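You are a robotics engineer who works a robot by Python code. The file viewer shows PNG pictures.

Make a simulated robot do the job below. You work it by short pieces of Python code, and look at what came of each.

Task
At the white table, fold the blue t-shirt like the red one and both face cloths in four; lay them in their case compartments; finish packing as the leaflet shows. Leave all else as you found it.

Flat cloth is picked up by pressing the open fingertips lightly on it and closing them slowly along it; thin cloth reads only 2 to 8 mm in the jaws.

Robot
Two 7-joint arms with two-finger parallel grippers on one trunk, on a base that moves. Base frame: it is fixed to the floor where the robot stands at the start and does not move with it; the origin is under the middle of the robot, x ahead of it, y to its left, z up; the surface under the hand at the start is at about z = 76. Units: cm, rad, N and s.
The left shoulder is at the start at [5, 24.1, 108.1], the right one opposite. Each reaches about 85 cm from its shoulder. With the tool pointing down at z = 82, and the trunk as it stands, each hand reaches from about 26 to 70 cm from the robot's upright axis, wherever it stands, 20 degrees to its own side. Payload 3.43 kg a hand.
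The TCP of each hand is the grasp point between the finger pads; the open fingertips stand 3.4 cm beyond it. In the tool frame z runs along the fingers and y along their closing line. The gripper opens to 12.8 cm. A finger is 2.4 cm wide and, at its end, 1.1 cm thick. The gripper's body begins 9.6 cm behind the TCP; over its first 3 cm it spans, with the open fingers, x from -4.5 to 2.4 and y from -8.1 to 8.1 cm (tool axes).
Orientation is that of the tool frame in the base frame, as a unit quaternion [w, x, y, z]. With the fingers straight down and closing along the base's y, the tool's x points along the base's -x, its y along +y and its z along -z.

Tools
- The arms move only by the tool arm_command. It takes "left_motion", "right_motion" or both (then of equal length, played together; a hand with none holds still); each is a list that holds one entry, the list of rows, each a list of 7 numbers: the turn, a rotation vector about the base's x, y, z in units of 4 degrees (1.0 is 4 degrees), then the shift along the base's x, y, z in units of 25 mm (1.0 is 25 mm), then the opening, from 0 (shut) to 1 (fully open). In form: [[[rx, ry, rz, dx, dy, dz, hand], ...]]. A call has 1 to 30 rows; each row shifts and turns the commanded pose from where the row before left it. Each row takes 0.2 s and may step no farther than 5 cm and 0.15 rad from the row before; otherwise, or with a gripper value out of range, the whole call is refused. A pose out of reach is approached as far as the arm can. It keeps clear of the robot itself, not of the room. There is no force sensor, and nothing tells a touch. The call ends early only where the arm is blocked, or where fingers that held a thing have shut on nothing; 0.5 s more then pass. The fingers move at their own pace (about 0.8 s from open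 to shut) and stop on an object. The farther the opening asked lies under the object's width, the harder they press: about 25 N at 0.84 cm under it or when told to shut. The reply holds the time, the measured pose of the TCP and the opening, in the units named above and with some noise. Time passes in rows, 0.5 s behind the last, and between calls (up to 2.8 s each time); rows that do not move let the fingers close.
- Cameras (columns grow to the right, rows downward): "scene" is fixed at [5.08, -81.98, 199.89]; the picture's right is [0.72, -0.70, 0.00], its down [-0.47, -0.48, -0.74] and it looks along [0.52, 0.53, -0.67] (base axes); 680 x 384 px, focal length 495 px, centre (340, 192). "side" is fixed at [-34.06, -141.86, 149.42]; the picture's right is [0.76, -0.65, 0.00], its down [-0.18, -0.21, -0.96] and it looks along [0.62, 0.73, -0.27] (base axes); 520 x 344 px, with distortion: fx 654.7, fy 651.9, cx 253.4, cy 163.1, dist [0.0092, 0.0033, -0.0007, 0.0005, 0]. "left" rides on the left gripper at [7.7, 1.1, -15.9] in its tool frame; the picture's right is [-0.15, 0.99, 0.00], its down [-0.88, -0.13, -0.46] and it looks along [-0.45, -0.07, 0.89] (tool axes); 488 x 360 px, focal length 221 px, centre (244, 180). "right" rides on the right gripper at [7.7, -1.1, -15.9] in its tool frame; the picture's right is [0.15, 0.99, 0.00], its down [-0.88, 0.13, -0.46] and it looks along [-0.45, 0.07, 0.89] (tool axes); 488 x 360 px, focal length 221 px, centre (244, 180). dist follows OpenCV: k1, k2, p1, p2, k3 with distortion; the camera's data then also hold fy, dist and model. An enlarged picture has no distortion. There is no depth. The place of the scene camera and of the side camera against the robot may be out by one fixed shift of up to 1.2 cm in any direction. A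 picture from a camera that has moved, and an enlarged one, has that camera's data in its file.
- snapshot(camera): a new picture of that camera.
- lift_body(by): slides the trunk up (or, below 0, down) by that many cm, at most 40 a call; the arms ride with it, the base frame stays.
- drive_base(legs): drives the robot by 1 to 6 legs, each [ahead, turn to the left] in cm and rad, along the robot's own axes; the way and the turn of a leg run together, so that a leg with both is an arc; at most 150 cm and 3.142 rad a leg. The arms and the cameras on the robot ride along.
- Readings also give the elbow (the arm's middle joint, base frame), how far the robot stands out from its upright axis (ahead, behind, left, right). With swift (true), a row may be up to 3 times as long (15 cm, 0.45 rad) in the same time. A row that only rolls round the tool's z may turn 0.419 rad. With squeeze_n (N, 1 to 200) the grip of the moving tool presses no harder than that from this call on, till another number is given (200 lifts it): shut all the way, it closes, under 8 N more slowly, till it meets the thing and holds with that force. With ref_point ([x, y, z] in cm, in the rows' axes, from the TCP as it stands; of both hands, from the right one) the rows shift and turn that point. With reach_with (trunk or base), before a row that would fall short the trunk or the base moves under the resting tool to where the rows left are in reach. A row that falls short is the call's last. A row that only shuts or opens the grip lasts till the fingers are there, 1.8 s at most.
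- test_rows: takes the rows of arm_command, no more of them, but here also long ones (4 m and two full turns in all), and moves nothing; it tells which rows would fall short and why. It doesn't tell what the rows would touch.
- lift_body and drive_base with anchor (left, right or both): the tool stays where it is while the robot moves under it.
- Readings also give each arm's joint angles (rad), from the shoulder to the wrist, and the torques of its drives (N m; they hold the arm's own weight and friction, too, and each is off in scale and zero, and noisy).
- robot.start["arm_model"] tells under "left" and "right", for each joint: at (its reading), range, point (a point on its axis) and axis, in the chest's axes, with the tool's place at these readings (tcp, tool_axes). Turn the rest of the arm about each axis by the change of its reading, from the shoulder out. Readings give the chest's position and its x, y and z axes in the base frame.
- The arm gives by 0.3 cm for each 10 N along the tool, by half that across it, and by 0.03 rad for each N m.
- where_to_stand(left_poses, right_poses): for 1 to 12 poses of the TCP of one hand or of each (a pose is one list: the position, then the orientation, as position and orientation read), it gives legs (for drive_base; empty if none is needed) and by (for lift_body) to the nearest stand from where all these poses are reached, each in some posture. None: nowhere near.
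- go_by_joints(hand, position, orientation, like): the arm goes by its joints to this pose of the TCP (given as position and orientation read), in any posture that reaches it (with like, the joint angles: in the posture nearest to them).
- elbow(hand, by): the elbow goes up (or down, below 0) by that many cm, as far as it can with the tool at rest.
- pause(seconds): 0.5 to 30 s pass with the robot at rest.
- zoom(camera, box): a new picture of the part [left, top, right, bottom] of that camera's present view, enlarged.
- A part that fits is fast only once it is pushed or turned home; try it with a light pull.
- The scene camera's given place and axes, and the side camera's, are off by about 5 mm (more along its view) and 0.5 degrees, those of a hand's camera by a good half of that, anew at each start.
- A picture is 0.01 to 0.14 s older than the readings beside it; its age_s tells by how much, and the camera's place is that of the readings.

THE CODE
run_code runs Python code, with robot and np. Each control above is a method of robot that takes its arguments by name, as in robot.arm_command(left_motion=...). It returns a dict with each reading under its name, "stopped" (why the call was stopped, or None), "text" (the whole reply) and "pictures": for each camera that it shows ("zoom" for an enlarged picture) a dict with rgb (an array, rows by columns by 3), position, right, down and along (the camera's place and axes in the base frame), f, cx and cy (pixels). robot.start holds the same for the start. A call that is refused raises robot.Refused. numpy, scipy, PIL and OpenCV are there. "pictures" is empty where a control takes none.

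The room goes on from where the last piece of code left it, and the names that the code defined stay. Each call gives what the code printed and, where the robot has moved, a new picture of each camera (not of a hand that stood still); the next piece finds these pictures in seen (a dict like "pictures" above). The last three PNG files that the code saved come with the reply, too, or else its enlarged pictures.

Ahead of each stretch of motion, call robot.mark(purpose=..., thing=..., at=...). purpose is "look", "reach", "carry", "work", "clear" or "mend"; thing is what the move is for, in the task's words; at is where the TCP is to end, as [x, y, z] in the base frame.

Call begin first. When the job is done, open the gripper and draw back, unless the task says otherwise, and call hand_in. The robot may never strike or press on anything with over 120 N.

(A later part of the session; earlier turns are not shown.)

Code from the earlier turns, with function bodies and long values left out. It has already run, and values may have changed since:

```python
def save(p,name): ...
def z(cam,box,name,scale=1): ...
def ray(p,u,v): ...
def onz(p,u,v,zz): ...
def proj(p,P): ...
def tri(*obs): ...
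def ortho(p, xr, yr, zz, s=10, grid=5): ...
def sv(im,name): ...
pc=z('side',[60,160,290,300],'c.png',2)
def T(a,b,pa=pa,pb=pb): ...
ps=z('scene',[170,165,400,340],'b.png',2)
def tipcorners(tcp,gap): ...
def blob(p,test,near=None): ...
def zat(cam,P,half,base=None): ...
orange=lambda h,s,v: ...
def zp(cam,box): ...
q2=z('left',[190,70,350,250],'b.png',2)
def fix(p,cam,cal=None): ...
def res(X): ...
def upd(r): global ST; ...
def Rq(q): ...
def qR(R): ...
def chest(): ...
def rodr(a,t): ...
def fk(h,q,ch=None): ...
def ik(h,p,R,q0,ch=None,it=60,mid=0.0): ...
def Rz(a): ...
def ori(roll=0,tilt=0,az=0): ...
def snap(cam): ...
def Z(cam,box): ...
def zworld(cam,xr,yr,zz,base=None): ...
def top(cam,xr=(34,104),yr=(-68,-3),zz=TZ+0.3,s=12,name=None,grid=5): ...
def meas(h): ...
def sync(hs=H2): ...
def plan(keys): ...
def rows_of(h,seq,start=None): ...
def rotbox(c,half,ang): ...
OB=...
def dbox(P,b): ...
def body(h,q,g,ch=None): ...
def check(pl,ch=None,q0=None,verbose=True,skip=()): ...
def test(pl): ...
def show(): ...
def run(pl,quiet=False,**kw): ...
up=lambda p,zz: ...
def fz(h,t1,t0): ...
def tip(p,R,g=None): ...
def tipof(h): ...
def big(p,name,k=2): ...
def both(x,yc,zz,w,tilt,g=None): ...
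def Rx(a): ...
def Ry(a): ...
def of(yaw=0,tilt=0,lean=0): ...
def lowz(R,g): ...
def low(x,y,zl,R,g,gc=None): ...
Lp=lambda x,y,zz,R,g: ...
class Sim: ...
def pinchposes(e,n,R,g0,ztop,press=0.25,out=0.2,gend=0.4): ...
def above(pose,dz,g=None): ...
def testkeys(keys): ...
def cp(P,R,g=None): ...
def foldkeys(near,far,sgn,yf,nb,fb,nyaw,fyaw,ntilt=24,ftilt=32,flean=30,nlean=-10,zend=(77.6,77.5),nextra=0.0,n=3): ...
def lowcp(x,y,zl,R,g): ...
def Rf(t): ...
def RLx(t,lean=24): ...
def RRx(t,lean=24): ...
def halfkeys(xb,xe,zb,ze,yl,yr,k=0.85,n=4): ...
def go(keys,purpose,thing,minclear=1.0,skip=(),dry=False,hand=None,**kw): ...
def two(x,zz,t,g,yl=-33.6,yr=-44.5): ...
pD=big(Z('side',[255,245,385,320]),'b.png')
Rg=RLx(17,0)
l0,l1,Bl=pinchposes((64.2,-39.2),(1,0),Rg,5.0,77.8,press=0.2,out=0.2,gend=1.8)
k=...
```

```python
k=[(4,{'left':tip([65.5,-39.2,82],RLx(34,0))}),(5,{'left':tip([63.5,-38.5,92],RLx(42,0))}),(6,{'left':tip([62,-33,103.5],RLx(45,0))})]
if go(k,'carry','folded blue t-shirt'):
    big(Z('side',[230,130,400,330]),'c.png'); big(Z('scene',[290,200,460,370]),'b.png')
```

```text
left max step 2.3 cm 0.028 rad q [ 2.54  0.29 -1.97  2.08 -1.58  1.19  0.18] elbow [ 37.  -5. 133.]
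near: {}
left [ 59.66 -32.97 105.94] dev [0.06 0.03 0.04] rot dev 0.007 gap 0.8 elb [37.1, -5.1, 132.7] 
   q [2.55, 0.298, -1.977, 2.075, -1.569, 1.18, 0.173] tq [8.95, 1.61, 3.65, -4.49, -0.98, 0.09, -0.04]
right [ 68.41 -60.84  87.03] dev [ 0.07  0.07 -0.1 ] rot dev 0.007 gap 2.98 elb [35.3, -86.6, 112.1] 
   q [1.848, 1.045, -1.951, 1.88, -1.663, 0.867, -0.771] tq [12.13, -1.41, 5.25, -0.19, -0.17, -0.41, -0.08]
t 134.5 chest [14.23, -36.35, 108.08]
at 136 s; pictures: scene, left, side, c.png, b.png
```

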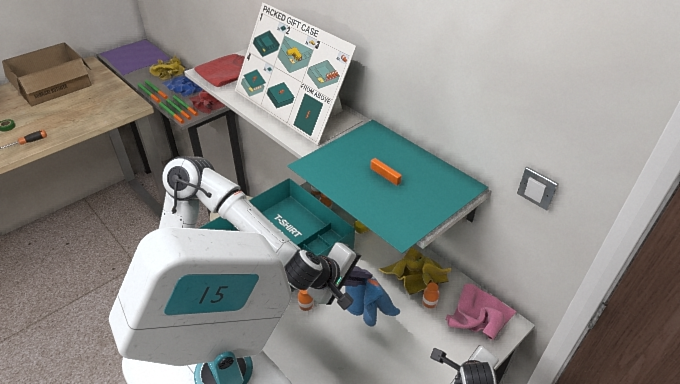

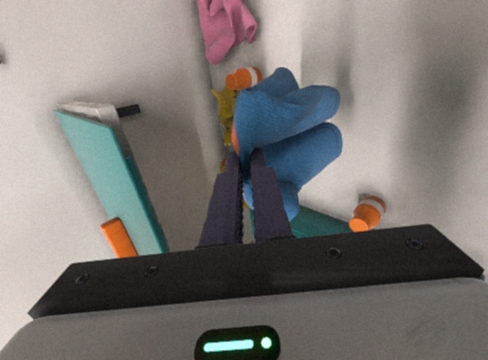

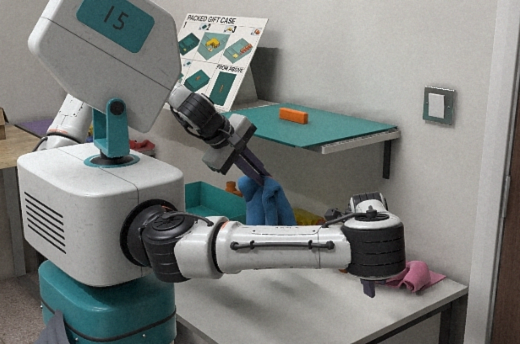

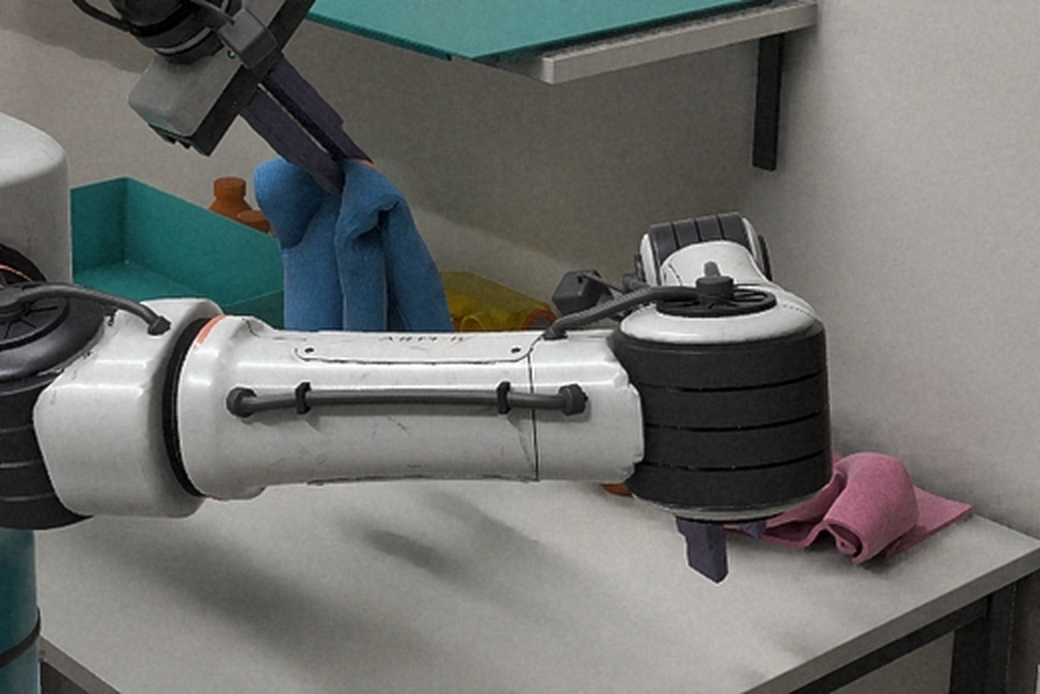

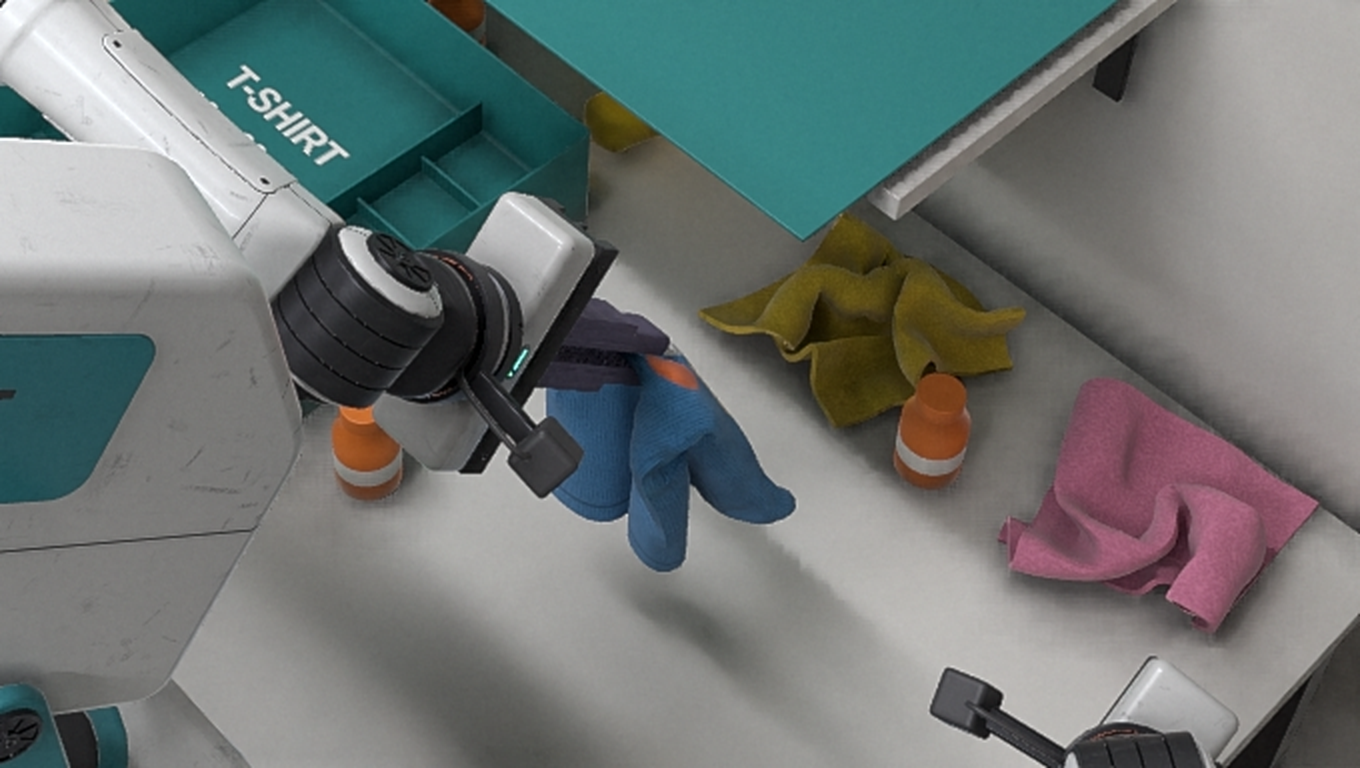

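```python
pa_=big(Z('left',[200,50,360,240]),'a.png'); pb_=big(Z('scene',[335,265,415,335]),'b.png'); pc_=big(Z('side',[235,165,305,230]),'c.png')
print(pa_['position'],pa_['along'])
```

```text
[ 48.04604425 -40.61144401 116.13193406] [ 0.67913652  0.45203641 -0.57840971]
at 136 s; pictures: a.png, b.png, c.png
```

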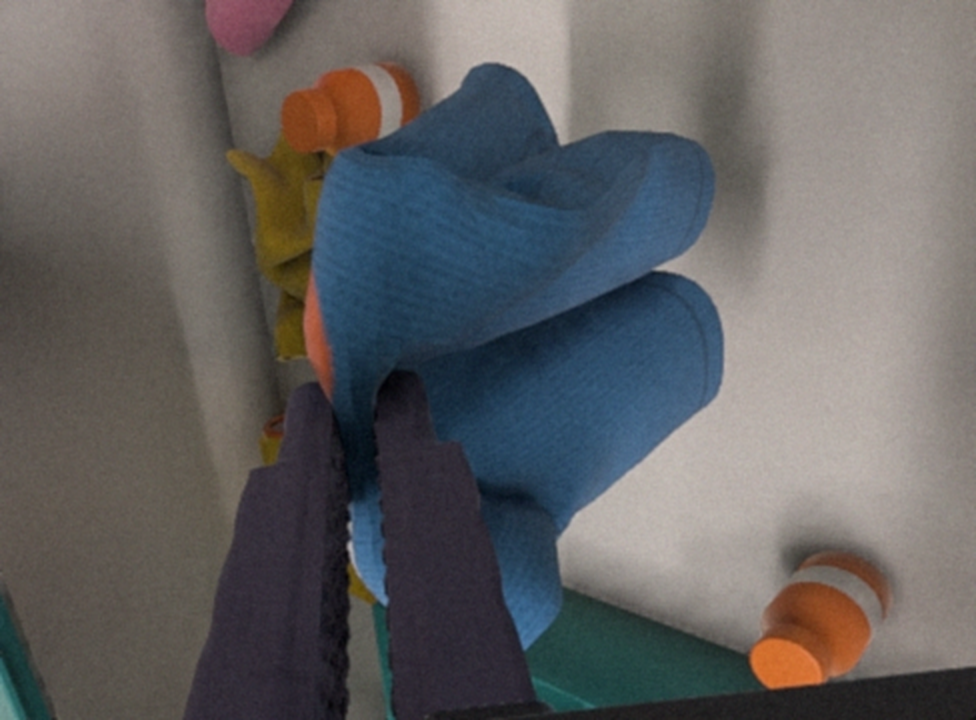

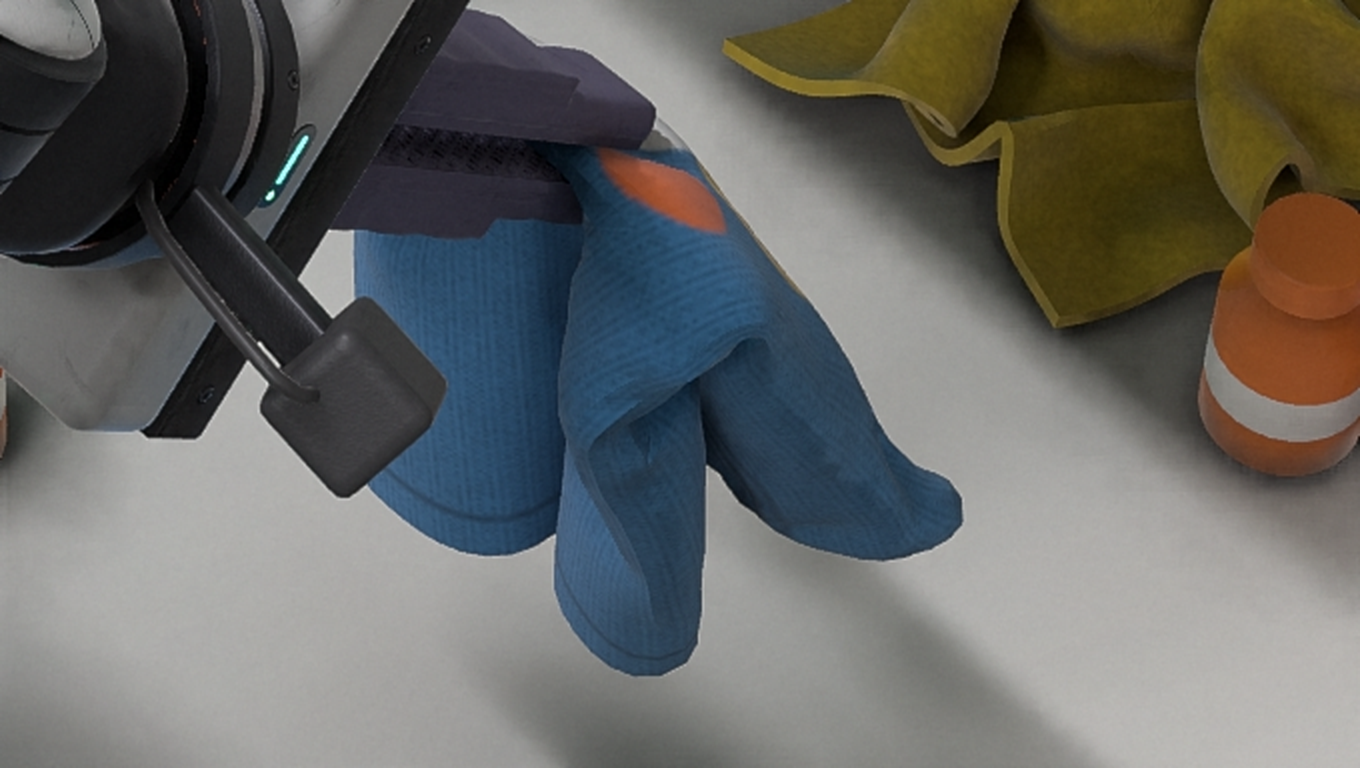

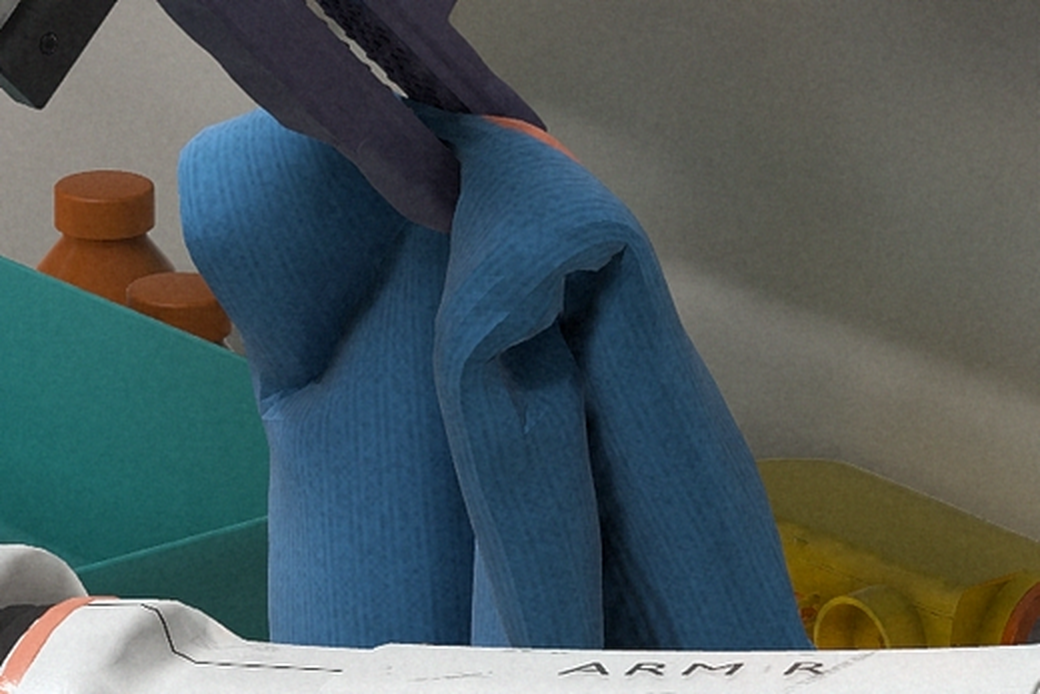

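```python
print('hem R',tri((pb_,645/2,670/2),(pa_,708/2,185/2)))
print('hem L',tri((pb_,490/2,552/2),(pa_,715/2,335/2)))
print('collar',tri((pb_,950/2,510/2),(pa_,497/2,68/2)))
f2=fix(q2,'left'); fs=fix(ps,'scene'); fc=fix(pc,'side')
print('main divider left end',tri((fs,453/2,251/2),(fc,340/2,262/2)))
print('long divider far',tri((fs,881/2,254/2),(f2,449/2,616/2)))
for nm,uv,zz in(('long div near',(422,362),80.2),('main div right',(272,375),80.2),('floor FL',(703,577),76.2),('floor FR',(322,612),76.2),('floor NL',(727,66),76.2)):
    print(nm,onz(f2,uv[0]/2,uv[1]/2,zz).round(2))
OB['div']=rotbox([60.1,9.5,78.1],[0.2,16.5,2.2],-1.35); OB['div2']=rotbox([72.2,4.0,78.1],[12,0.2,2.2],-1.35)
def RC(t): return Rz(-1.35)@RLx(t,0)
k1=[(14,{'left':tip([63,8,103.5],RC(48))}),(4,{'left':tip([67,15.3,101.5],RC(52))}),(5,{'left':tip([72,15.3,94.5],RC(58))}),(4,{'left':tip([79.5,15.2,93.5],RC(60))})]
k2=[(3,{'left':tip([76.5,15.2,89.8],RC(54))}),(4,{'left':tip([70.5,15.3,84.8],RC(38))}),(5,{'left':tip([65.6,15.4,78.6],RC(18))})]
with Sim() as s: s.go(k1); s.go(k2)
```

```text
hem R (array([ 63.98, -34.16,  81.51]), [0.15, 0.15])
hem L (array([ 66.69, -25.8 ,  74.74]), [0.57, 0.57])
collar (array([ 68.28, -39.55,  89.36]), [0.29, 0.29])
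main divider left end (array([60.54, 25.76, 79.99]), [0.02, 0.02])
long divider far (array([84.27,  3.67, 78.79]), [0.29, 0.29])
long div near [60.1   4.26 80.2 ]
main div right [59.58 -6.45 80.2 ]
floor FL [84.83 25.57 76.2 ]
floor FR [83.99 -7.44 76.2 ]
floor NL [44.05 26.29 76.2 ]
left max step 3.7 cm 0.021 rad q [ 2.35  1.35 -2.54  1.56 -1.69  0.34 -1.26] elbow [ 27.  18. 112.]
near: {}
left max step 1.8 cm 0.070 rad q [ 2.25  1.29 -2.55  1.51 -1.4   0.95 -1.46] elbow [ 28.  17. 113.]
near: {('left', 'div'): (2.7, 11, 'finger')}
at 136 s; pictures: none, as the robot has not moved
```

```python
def vint(p1,uv1,p2,uv2):
    o,d=ray(p1,*uv1); o2,d2=ray(p2,*uv2); n=np.cross(d2,[0,0,1]); t=((o2-o)@n)/(d@n); return (o+t*d).round(1)
print(vint(pb_,(635/2,665/2),pc_,(545/2,635/2)),vint(pb_,(470/2,548/2),pc_,(370/2,635/2)))
for zz in (82,84,86,88): print(zz,onz(pb_,635/2,670/2,zz).round(1),onz(pb_,480/2,552/2,zz).round(1),onz(pa_,708/2,185/2,zz).round(1),onz(pa_,715/2,335/2,zz).round(1))
```

```text
[ 61.  -36.4  87.7] [ 59.2 -32.7  90.3]
82 [ 63.7 -34.2  82. ] [ 63.4 -29.2  82. ] [ 63.6 -34.2  82. ] [ 63.  -28.2  82. ]
84 [ 62.7 -35.   84. ] [ 62.4 -30.1  84. ] [ 62.7 -34.6  84. ] [ 62.1 -28.9  84. ]
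86 [ 61.7 -35.8  86. ] [ 61.4 -31.   86. ] [ 61.8 -35.   86. ] [ 61.3 -29.6  86. ]
88 [ 60.7 -36.6  88. ] [ 60.4 -31.9  88. ] [ 60.9 -35.4  88. ] [ 60.4 -30.3  88. ]
at 136 s; pictures: none, as the robot has not moved
```

```python
if go(k1,'carry','folded blue t-shirt to its compartment'):
    big(Z('side',[150,140,290,240]),'c.png'); big(Z('scene',[230,160,370,290]),'b.png'); big(Z('left',[120,0,420,240]),'a.png')
```

```text
left max step 3.7 cm 0.021 rad q [ 2.35  1.35 -2.54  1.56 -1.69  0.34 -1.26] elbow [ 27.  18. 112.]
near: {}
left [76.61 15.25 95.21] dev [ 0.05 -0.02  0.01] rot dev 0.004 gap 0.78 elb [26.4, 17.9, 110.6] 
   q [2.124, 1.396, -2.244, 1.564, -1.745, 0.412, -1.265] tq [9.67, -6.8, 7.22, -0.41, -0.21, -1.14, -0.07]
right [ 68.4  -60.82  87.04] dev [ 0.06  0.09 -0.09] rot dev 0.007 gap 2.98 elb [35.3, -86.6, 112.1] 
   q [1.85, 1.044, -1.951, 1.88, -1.663, 0.867, -0.771] tq [11.59, -0.82, 5.29, -0.4, -0.15, -0.45, -0.09]
t 142.7 chest [14.22, -36.33, 108.05]
at 144 s; pictures: scene, left, side, c.png, b.png, a.png
```

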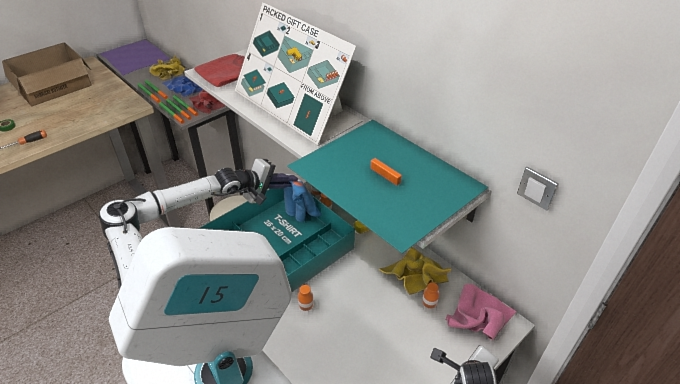

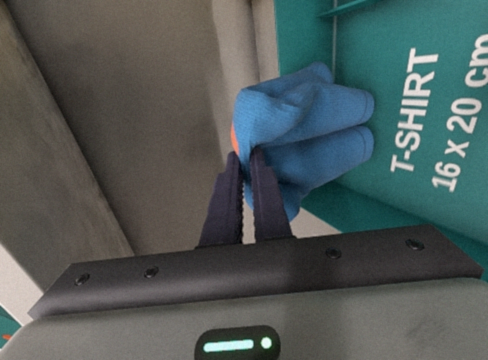

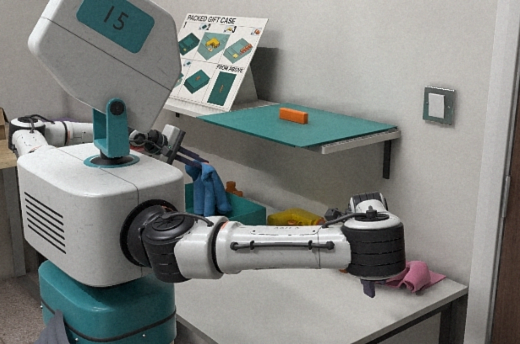

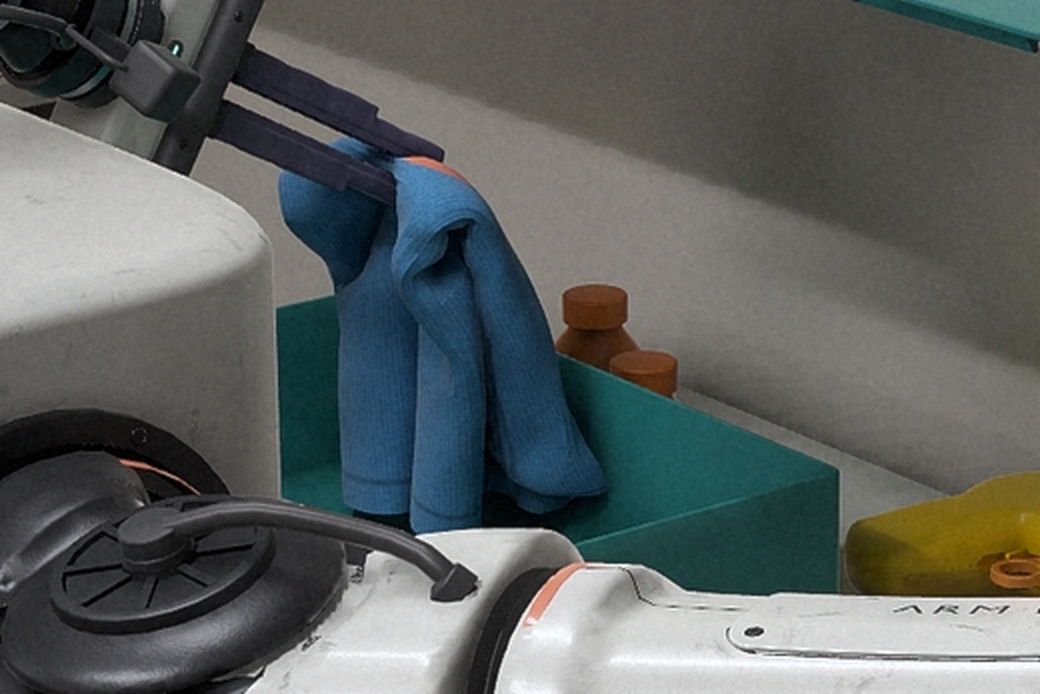

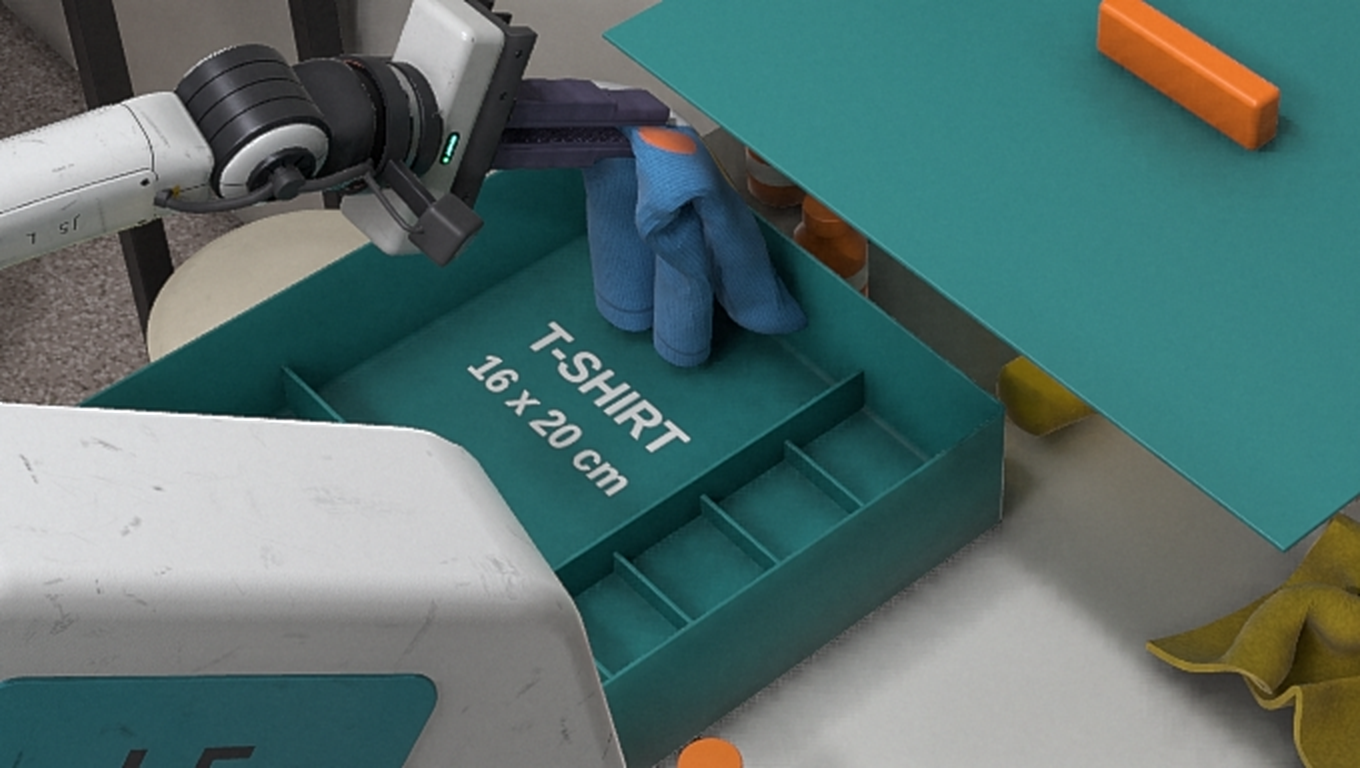

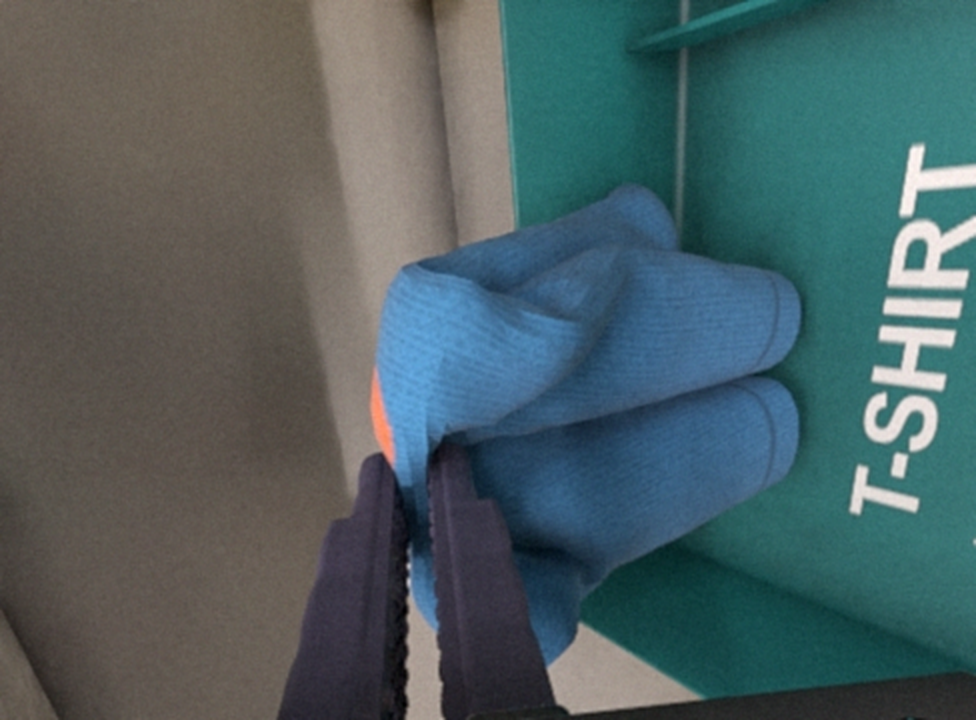

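```python
if go(k2,'carry','lay the blue t-shirt in its compartment'):
    big(Z('side',[150,140,290,240]),'c.png'); big(Z('scene',[230,160,370,290]),'b.png'); big(Z('left',[0,0,340,250]),'a.png')
```

```text
left max step 1.8 cm 0.070 rad q [ 2.09  1.34 -2.32  1.51 -1.48  1.02 -1.45] elbow [ 28.  17. 111.]
near: {('left', 'div'): (2.7, 11, 'finger')}
left [64.59 15.47 81.88] dev [0.04 0.05 0.05] rot dev 0.002 gap 0.77 elb [27.8, 17.6, 109.9] 
   q [1.913, 1.363, -2.103, 1.511, -1.525, 1.066, -1.45] tq [8.18, -4.96, 6.33, -0.63, -0.02, -0.36, -0.15]
right [ 68.39 -60.82  87.06] dev [ 0.05  0.09 -0.07] rot dev 0.008 gap 2.98 elb [35.3, -86.6, 112.1] 
   q [1.848, 1.044, -1.951, 1.88, -1.665, 0.866, -0.771] tq [11.71, -1.29, 5.17, -0.27, -0.12, -0.48, -0.09]
t 146.9 chest [14.2, -36.33, 108.1]
at 149 s; pictures: scene, left, side, c.png, b.png, a.png
```

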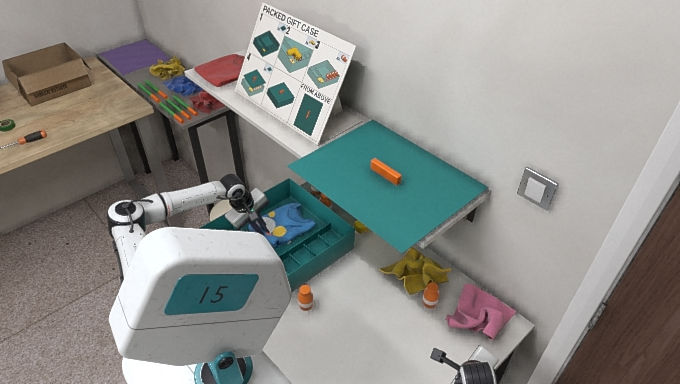

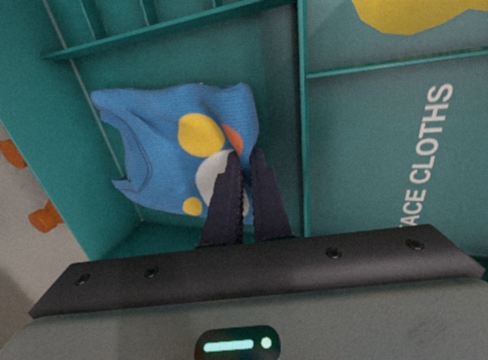

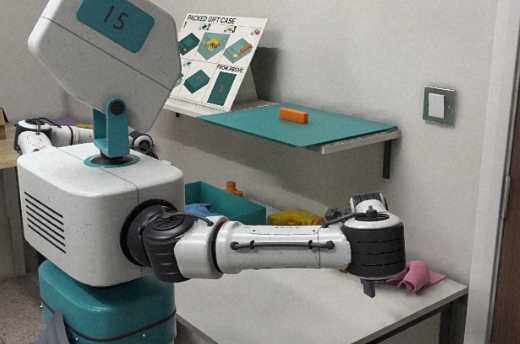

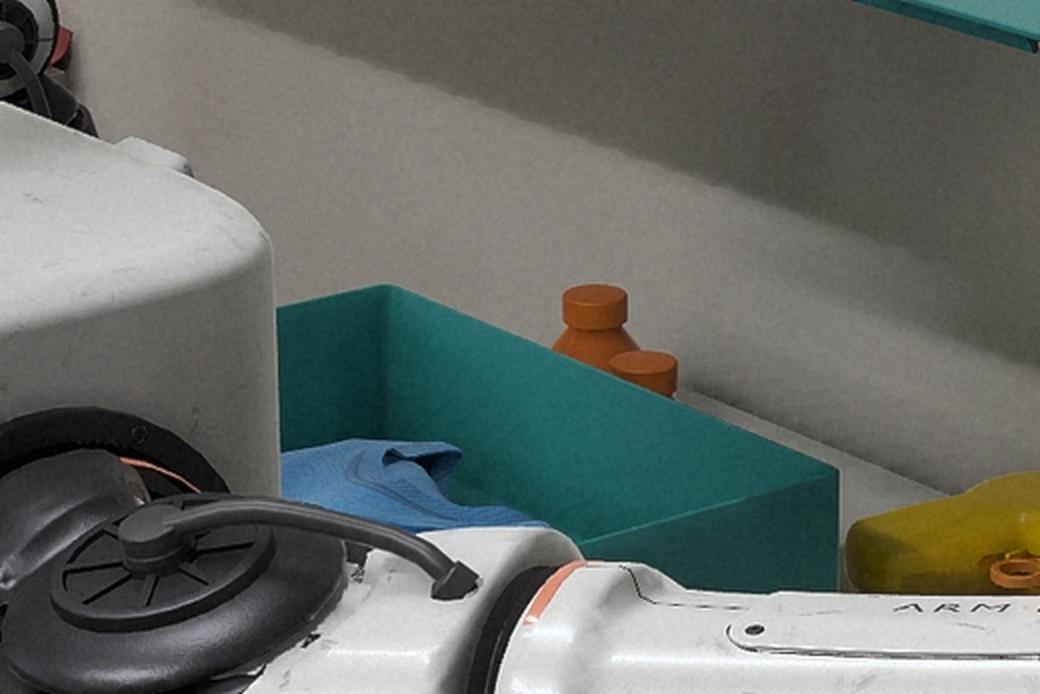

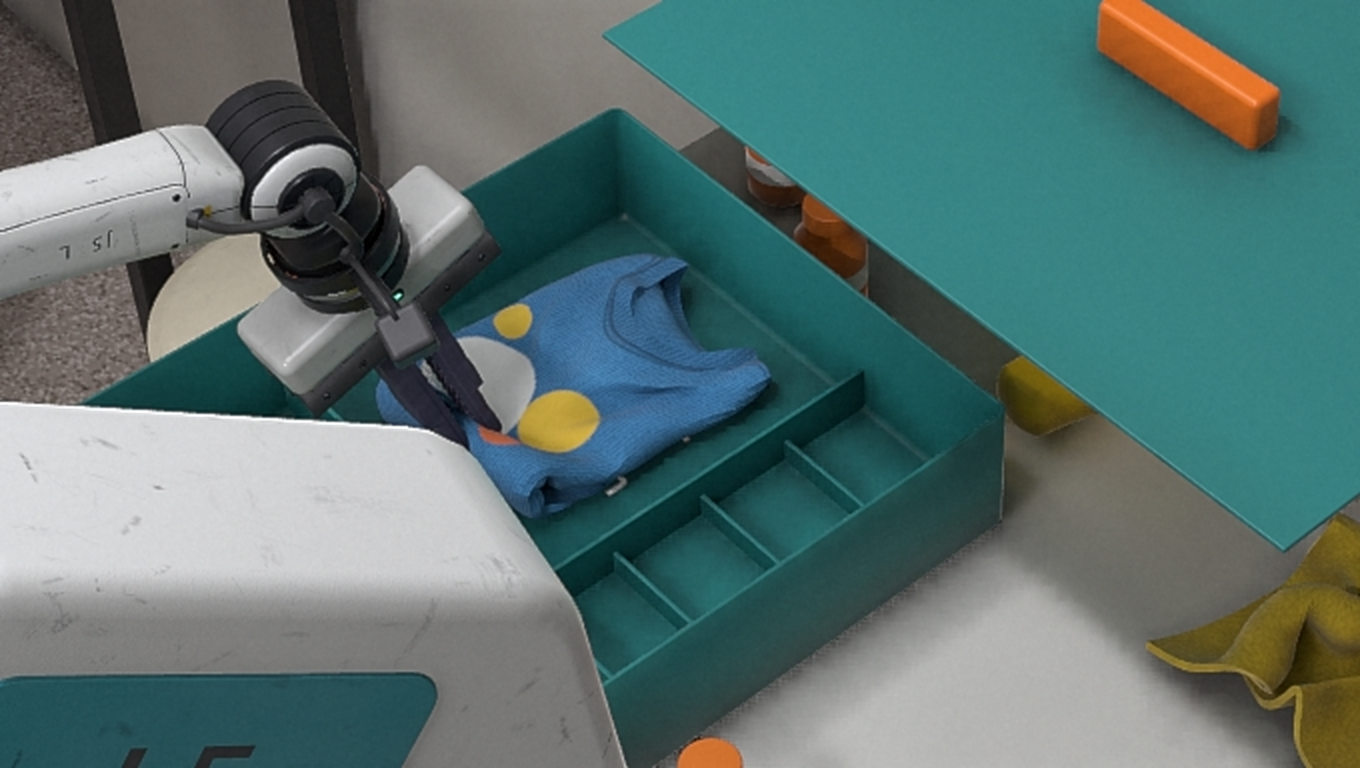

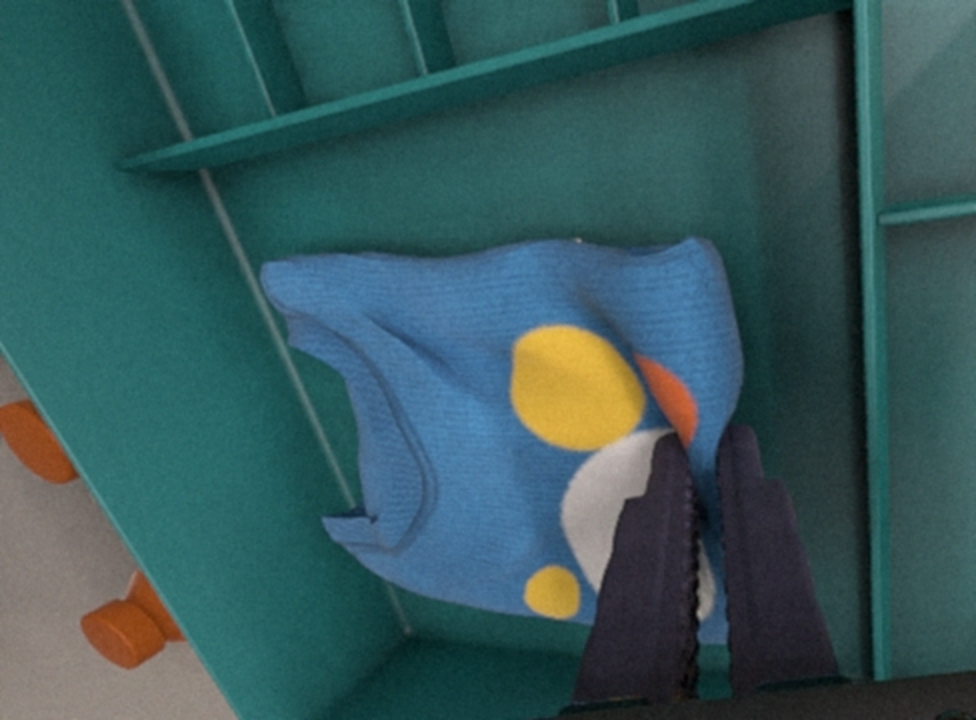

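```python
pa_=big(Z('left',[70,60,280,240]),'a.png'); pb_=big(Z('scene',[255,195,335,255]),'b.png'); pc_=big(Z('side',[175,190,235,225]),'c.png')
yel=lambda h,s,v:(h>15)&(h<35)&(s>100)
for P in ([74,20.5,80],[71.5,12.5,79.5]):
    ca,_=blob(pa_,yel,proj(pa_,P)); cb,_=blob(pb_,yel,proj(pb_,P)); print(ca*2,cb*2,tri((pa_,*ca),(pb_,*cb)))
```

```text
[559.38076152 586.05210421] [383.3507109 248.6549763] (array([72.46, 20.27, 79.46]), [0.05, 0.05])
[589.18290061 302.05109972] [479.63731656 466.33240158] (array([69.59, 12.69, 78.9 ]), [0.01, 0.01])
at 149 s; pictures: a.png, b.png, c.png
```

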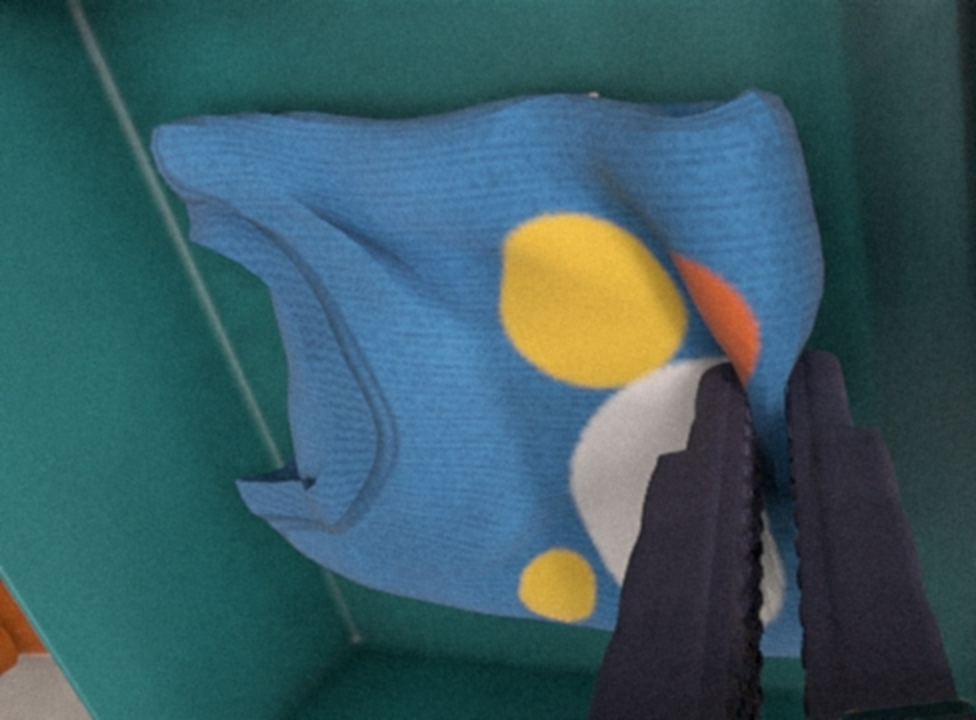

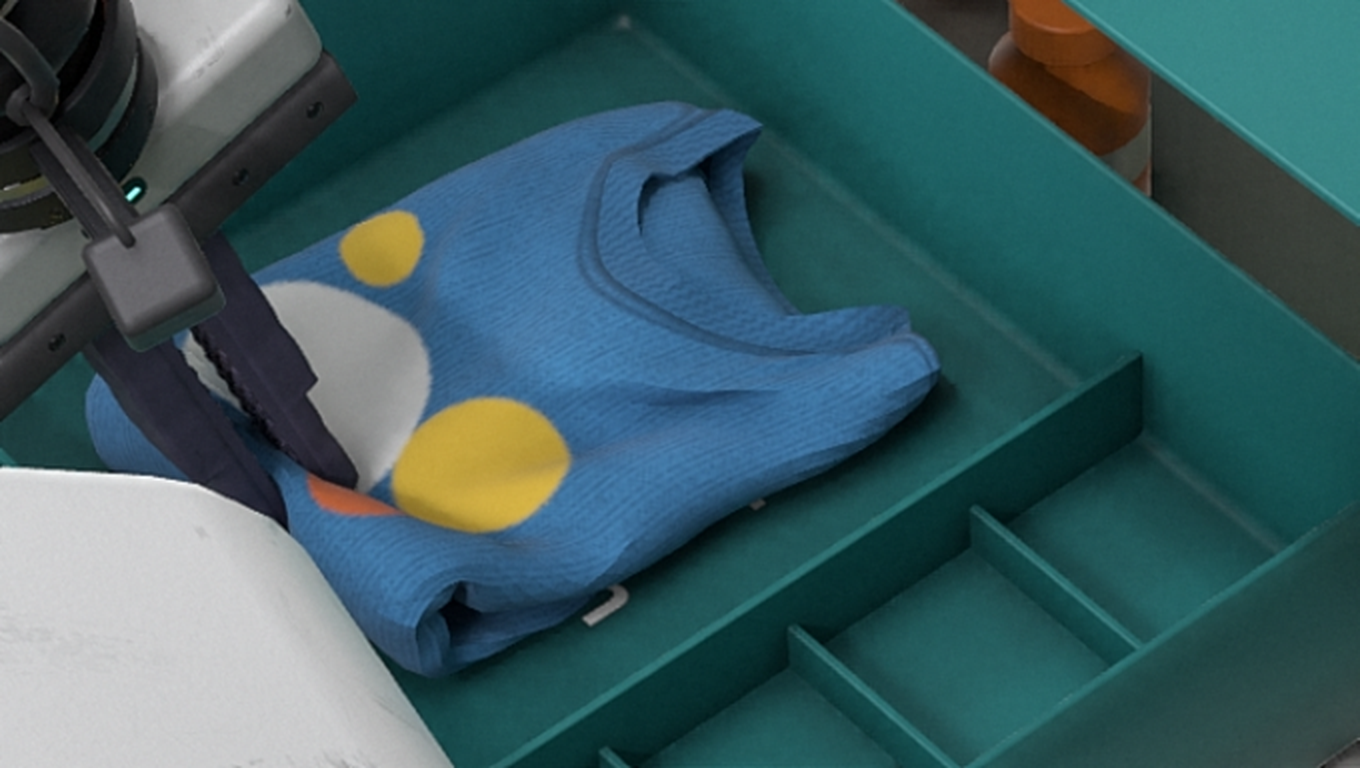

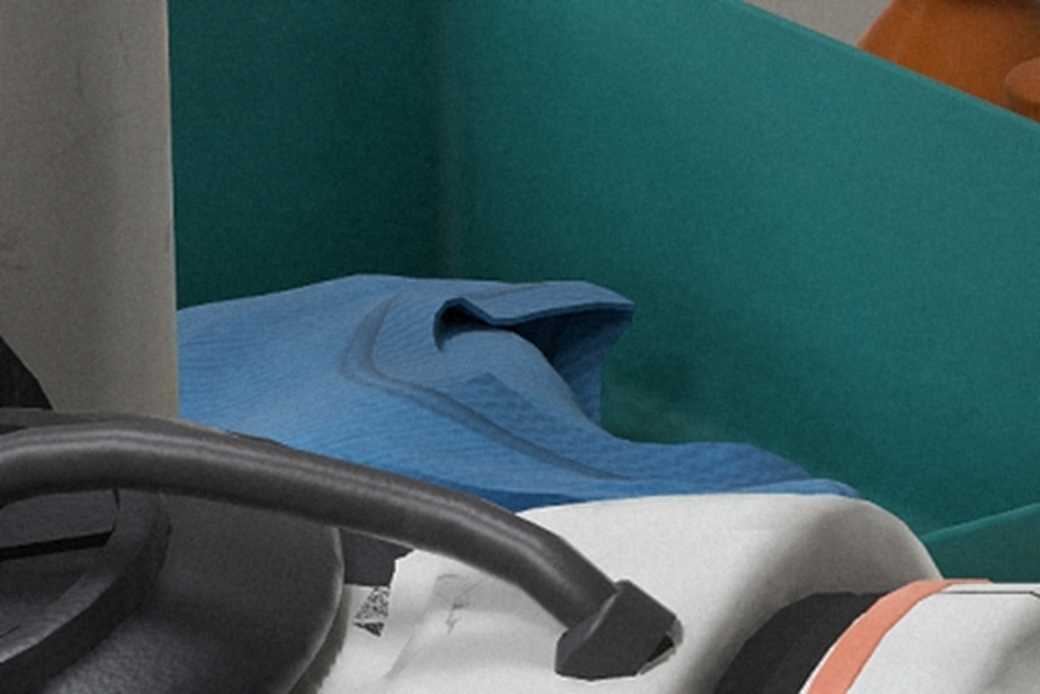

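```python
k=[(3,{'left':tip([65.4,15.4,78.8],RC(16),3.0)}),(3,{'left':tip([64.6,15.4,82.5],RC(16),3.0)}),(4,{'left':tip([66,17,88],RC(22),3.0)})]
if go(k,'clear','blue t-shirt'):
    pb_=big(Z('scene',[245,190,335,260]),'b.png'); pa_=big(Z('left',[110,20,360,240]),'a.png'); top('scene',xr=(56,90),yr=(-2,32),zz=78.7,s=22,grid=2,name='c.png')
```

```text
left max step 1.6 cm 0.026 rad q [ 2.08  1.42 -2.01  1.51 -1.53  1.27 -1.5 ] elbow [ 26.  18. 111.]
near: {('left', 'div'): (1.3, 2, 'finger')}
left [64.73 17.12 91.18] dev [0.   0.09 0.03] rot dev 0.002 gap 2.96 elb [25.9, 18.0, 110.8] 
   q [2.131, 1.414, -2.059, 1.51, -1.517, 1.258, -1.504] tq [7.84, -7.56, 6.76, 0.0, -0.16, -0.51, -0.06]
right [ 68.41 -60.82  87.04] dev [ 0.07  0.09 -0.09] rot dev 0.007 gap 2.98 elb [35.3, -86.6, 112.1] 
   q [1.848, 1.044, -1.953, 1.88, -1.665, 0.866, -0.771] tq [11.67, -1.73, 5.24, -0.33, -0.13, -0.41, -0.11]
t 151.8 chest [14.22, -36.33, 108.12]
at 152 s; pictures: scene, left, side, b.png, a.png, c.png
```

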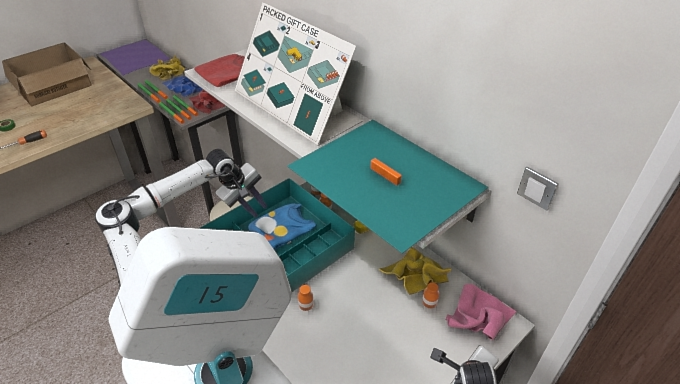

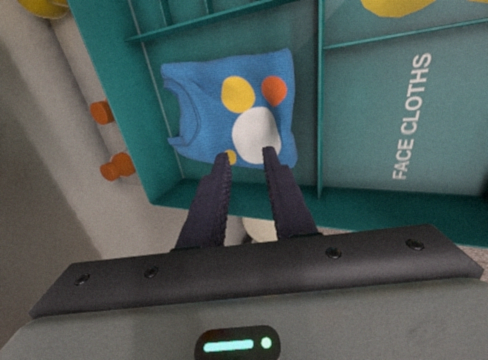

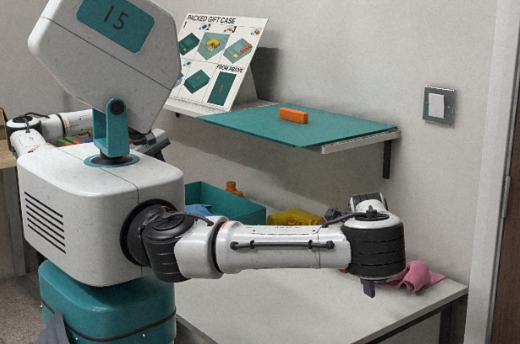

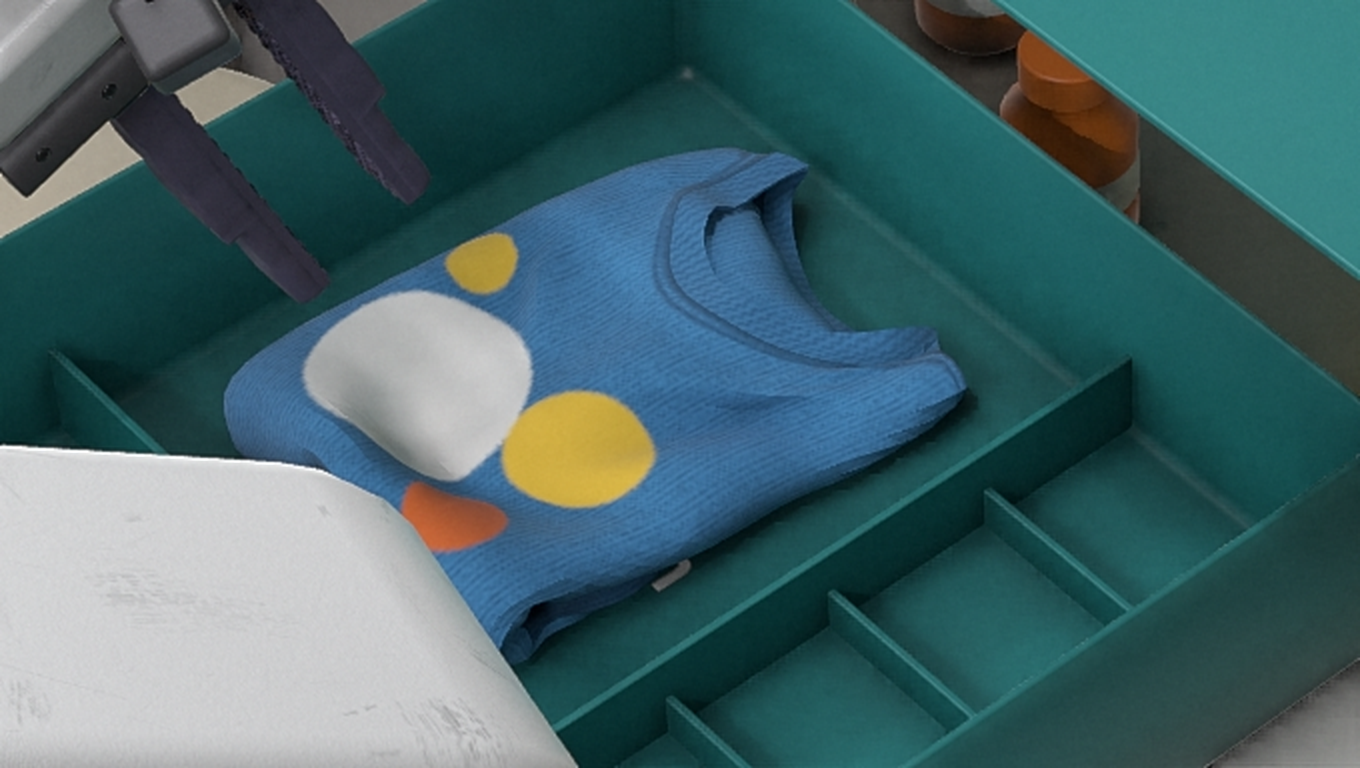

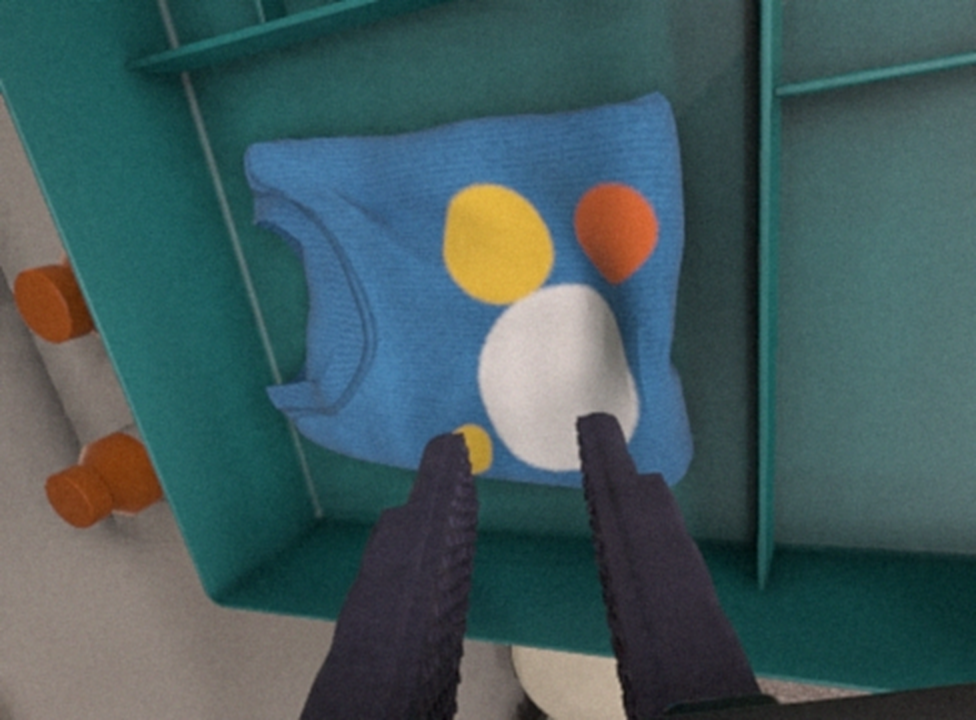

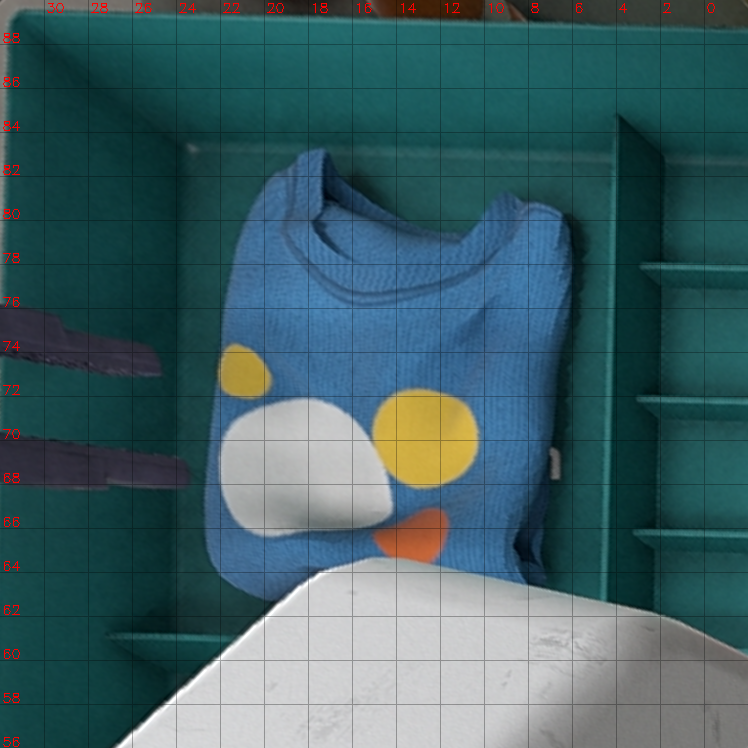

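```python
Rp=RC(32)
k=[(5,{'left':low(76.8,18.6,82.3,Rp,0.2)}),(5,{'left':low(77.3,18.6,77.9,Rp,0.0)})]
if go(k,'work','pat the blue t-shirt flat'):
    pb_=big(Z('scene',[245,190,335,260]),'b.png'); pa_=big(Z('left',[130,50,380,240]),'a.png')
```

```text
left max step 3.2 cm 0.035 rad q [ 1.74  1.14 -2.08  1.11 -1.27  0.72 -1.71] elbow [ 34.  15. 110.]
near: {}
left [75.53 18.66 81.44] dev [0.03 0.02 0.07] rot dev 0.005 gap 0.0 elb [34.2, 15.1, 109.1] 
   q [1.696, 1.147, -2.018, 1.105, -1.292, 0.745, -1.71] tq [10.67, -2.17, 5.44, -1.21, 0.02, -0.62, -0.13]
right [ 68.4  -60.83  87.04] dev [ 0.06  0.08 -0.09] rot dev 0.007 gap 2.98 elb [35.3, -86.6, 112.1] 
   q [1.848, 1.044, -1.953, 1.88, -1.665, 0.866, -0.771] tq [12.09, -0.77, 5.14, -0.31, -0.12, -0.42, -0.1]
t 154.2 chest [14.21, -36.34, 108.12]
at 154 s; pictures: scene, left, side, b.png, a.png
```

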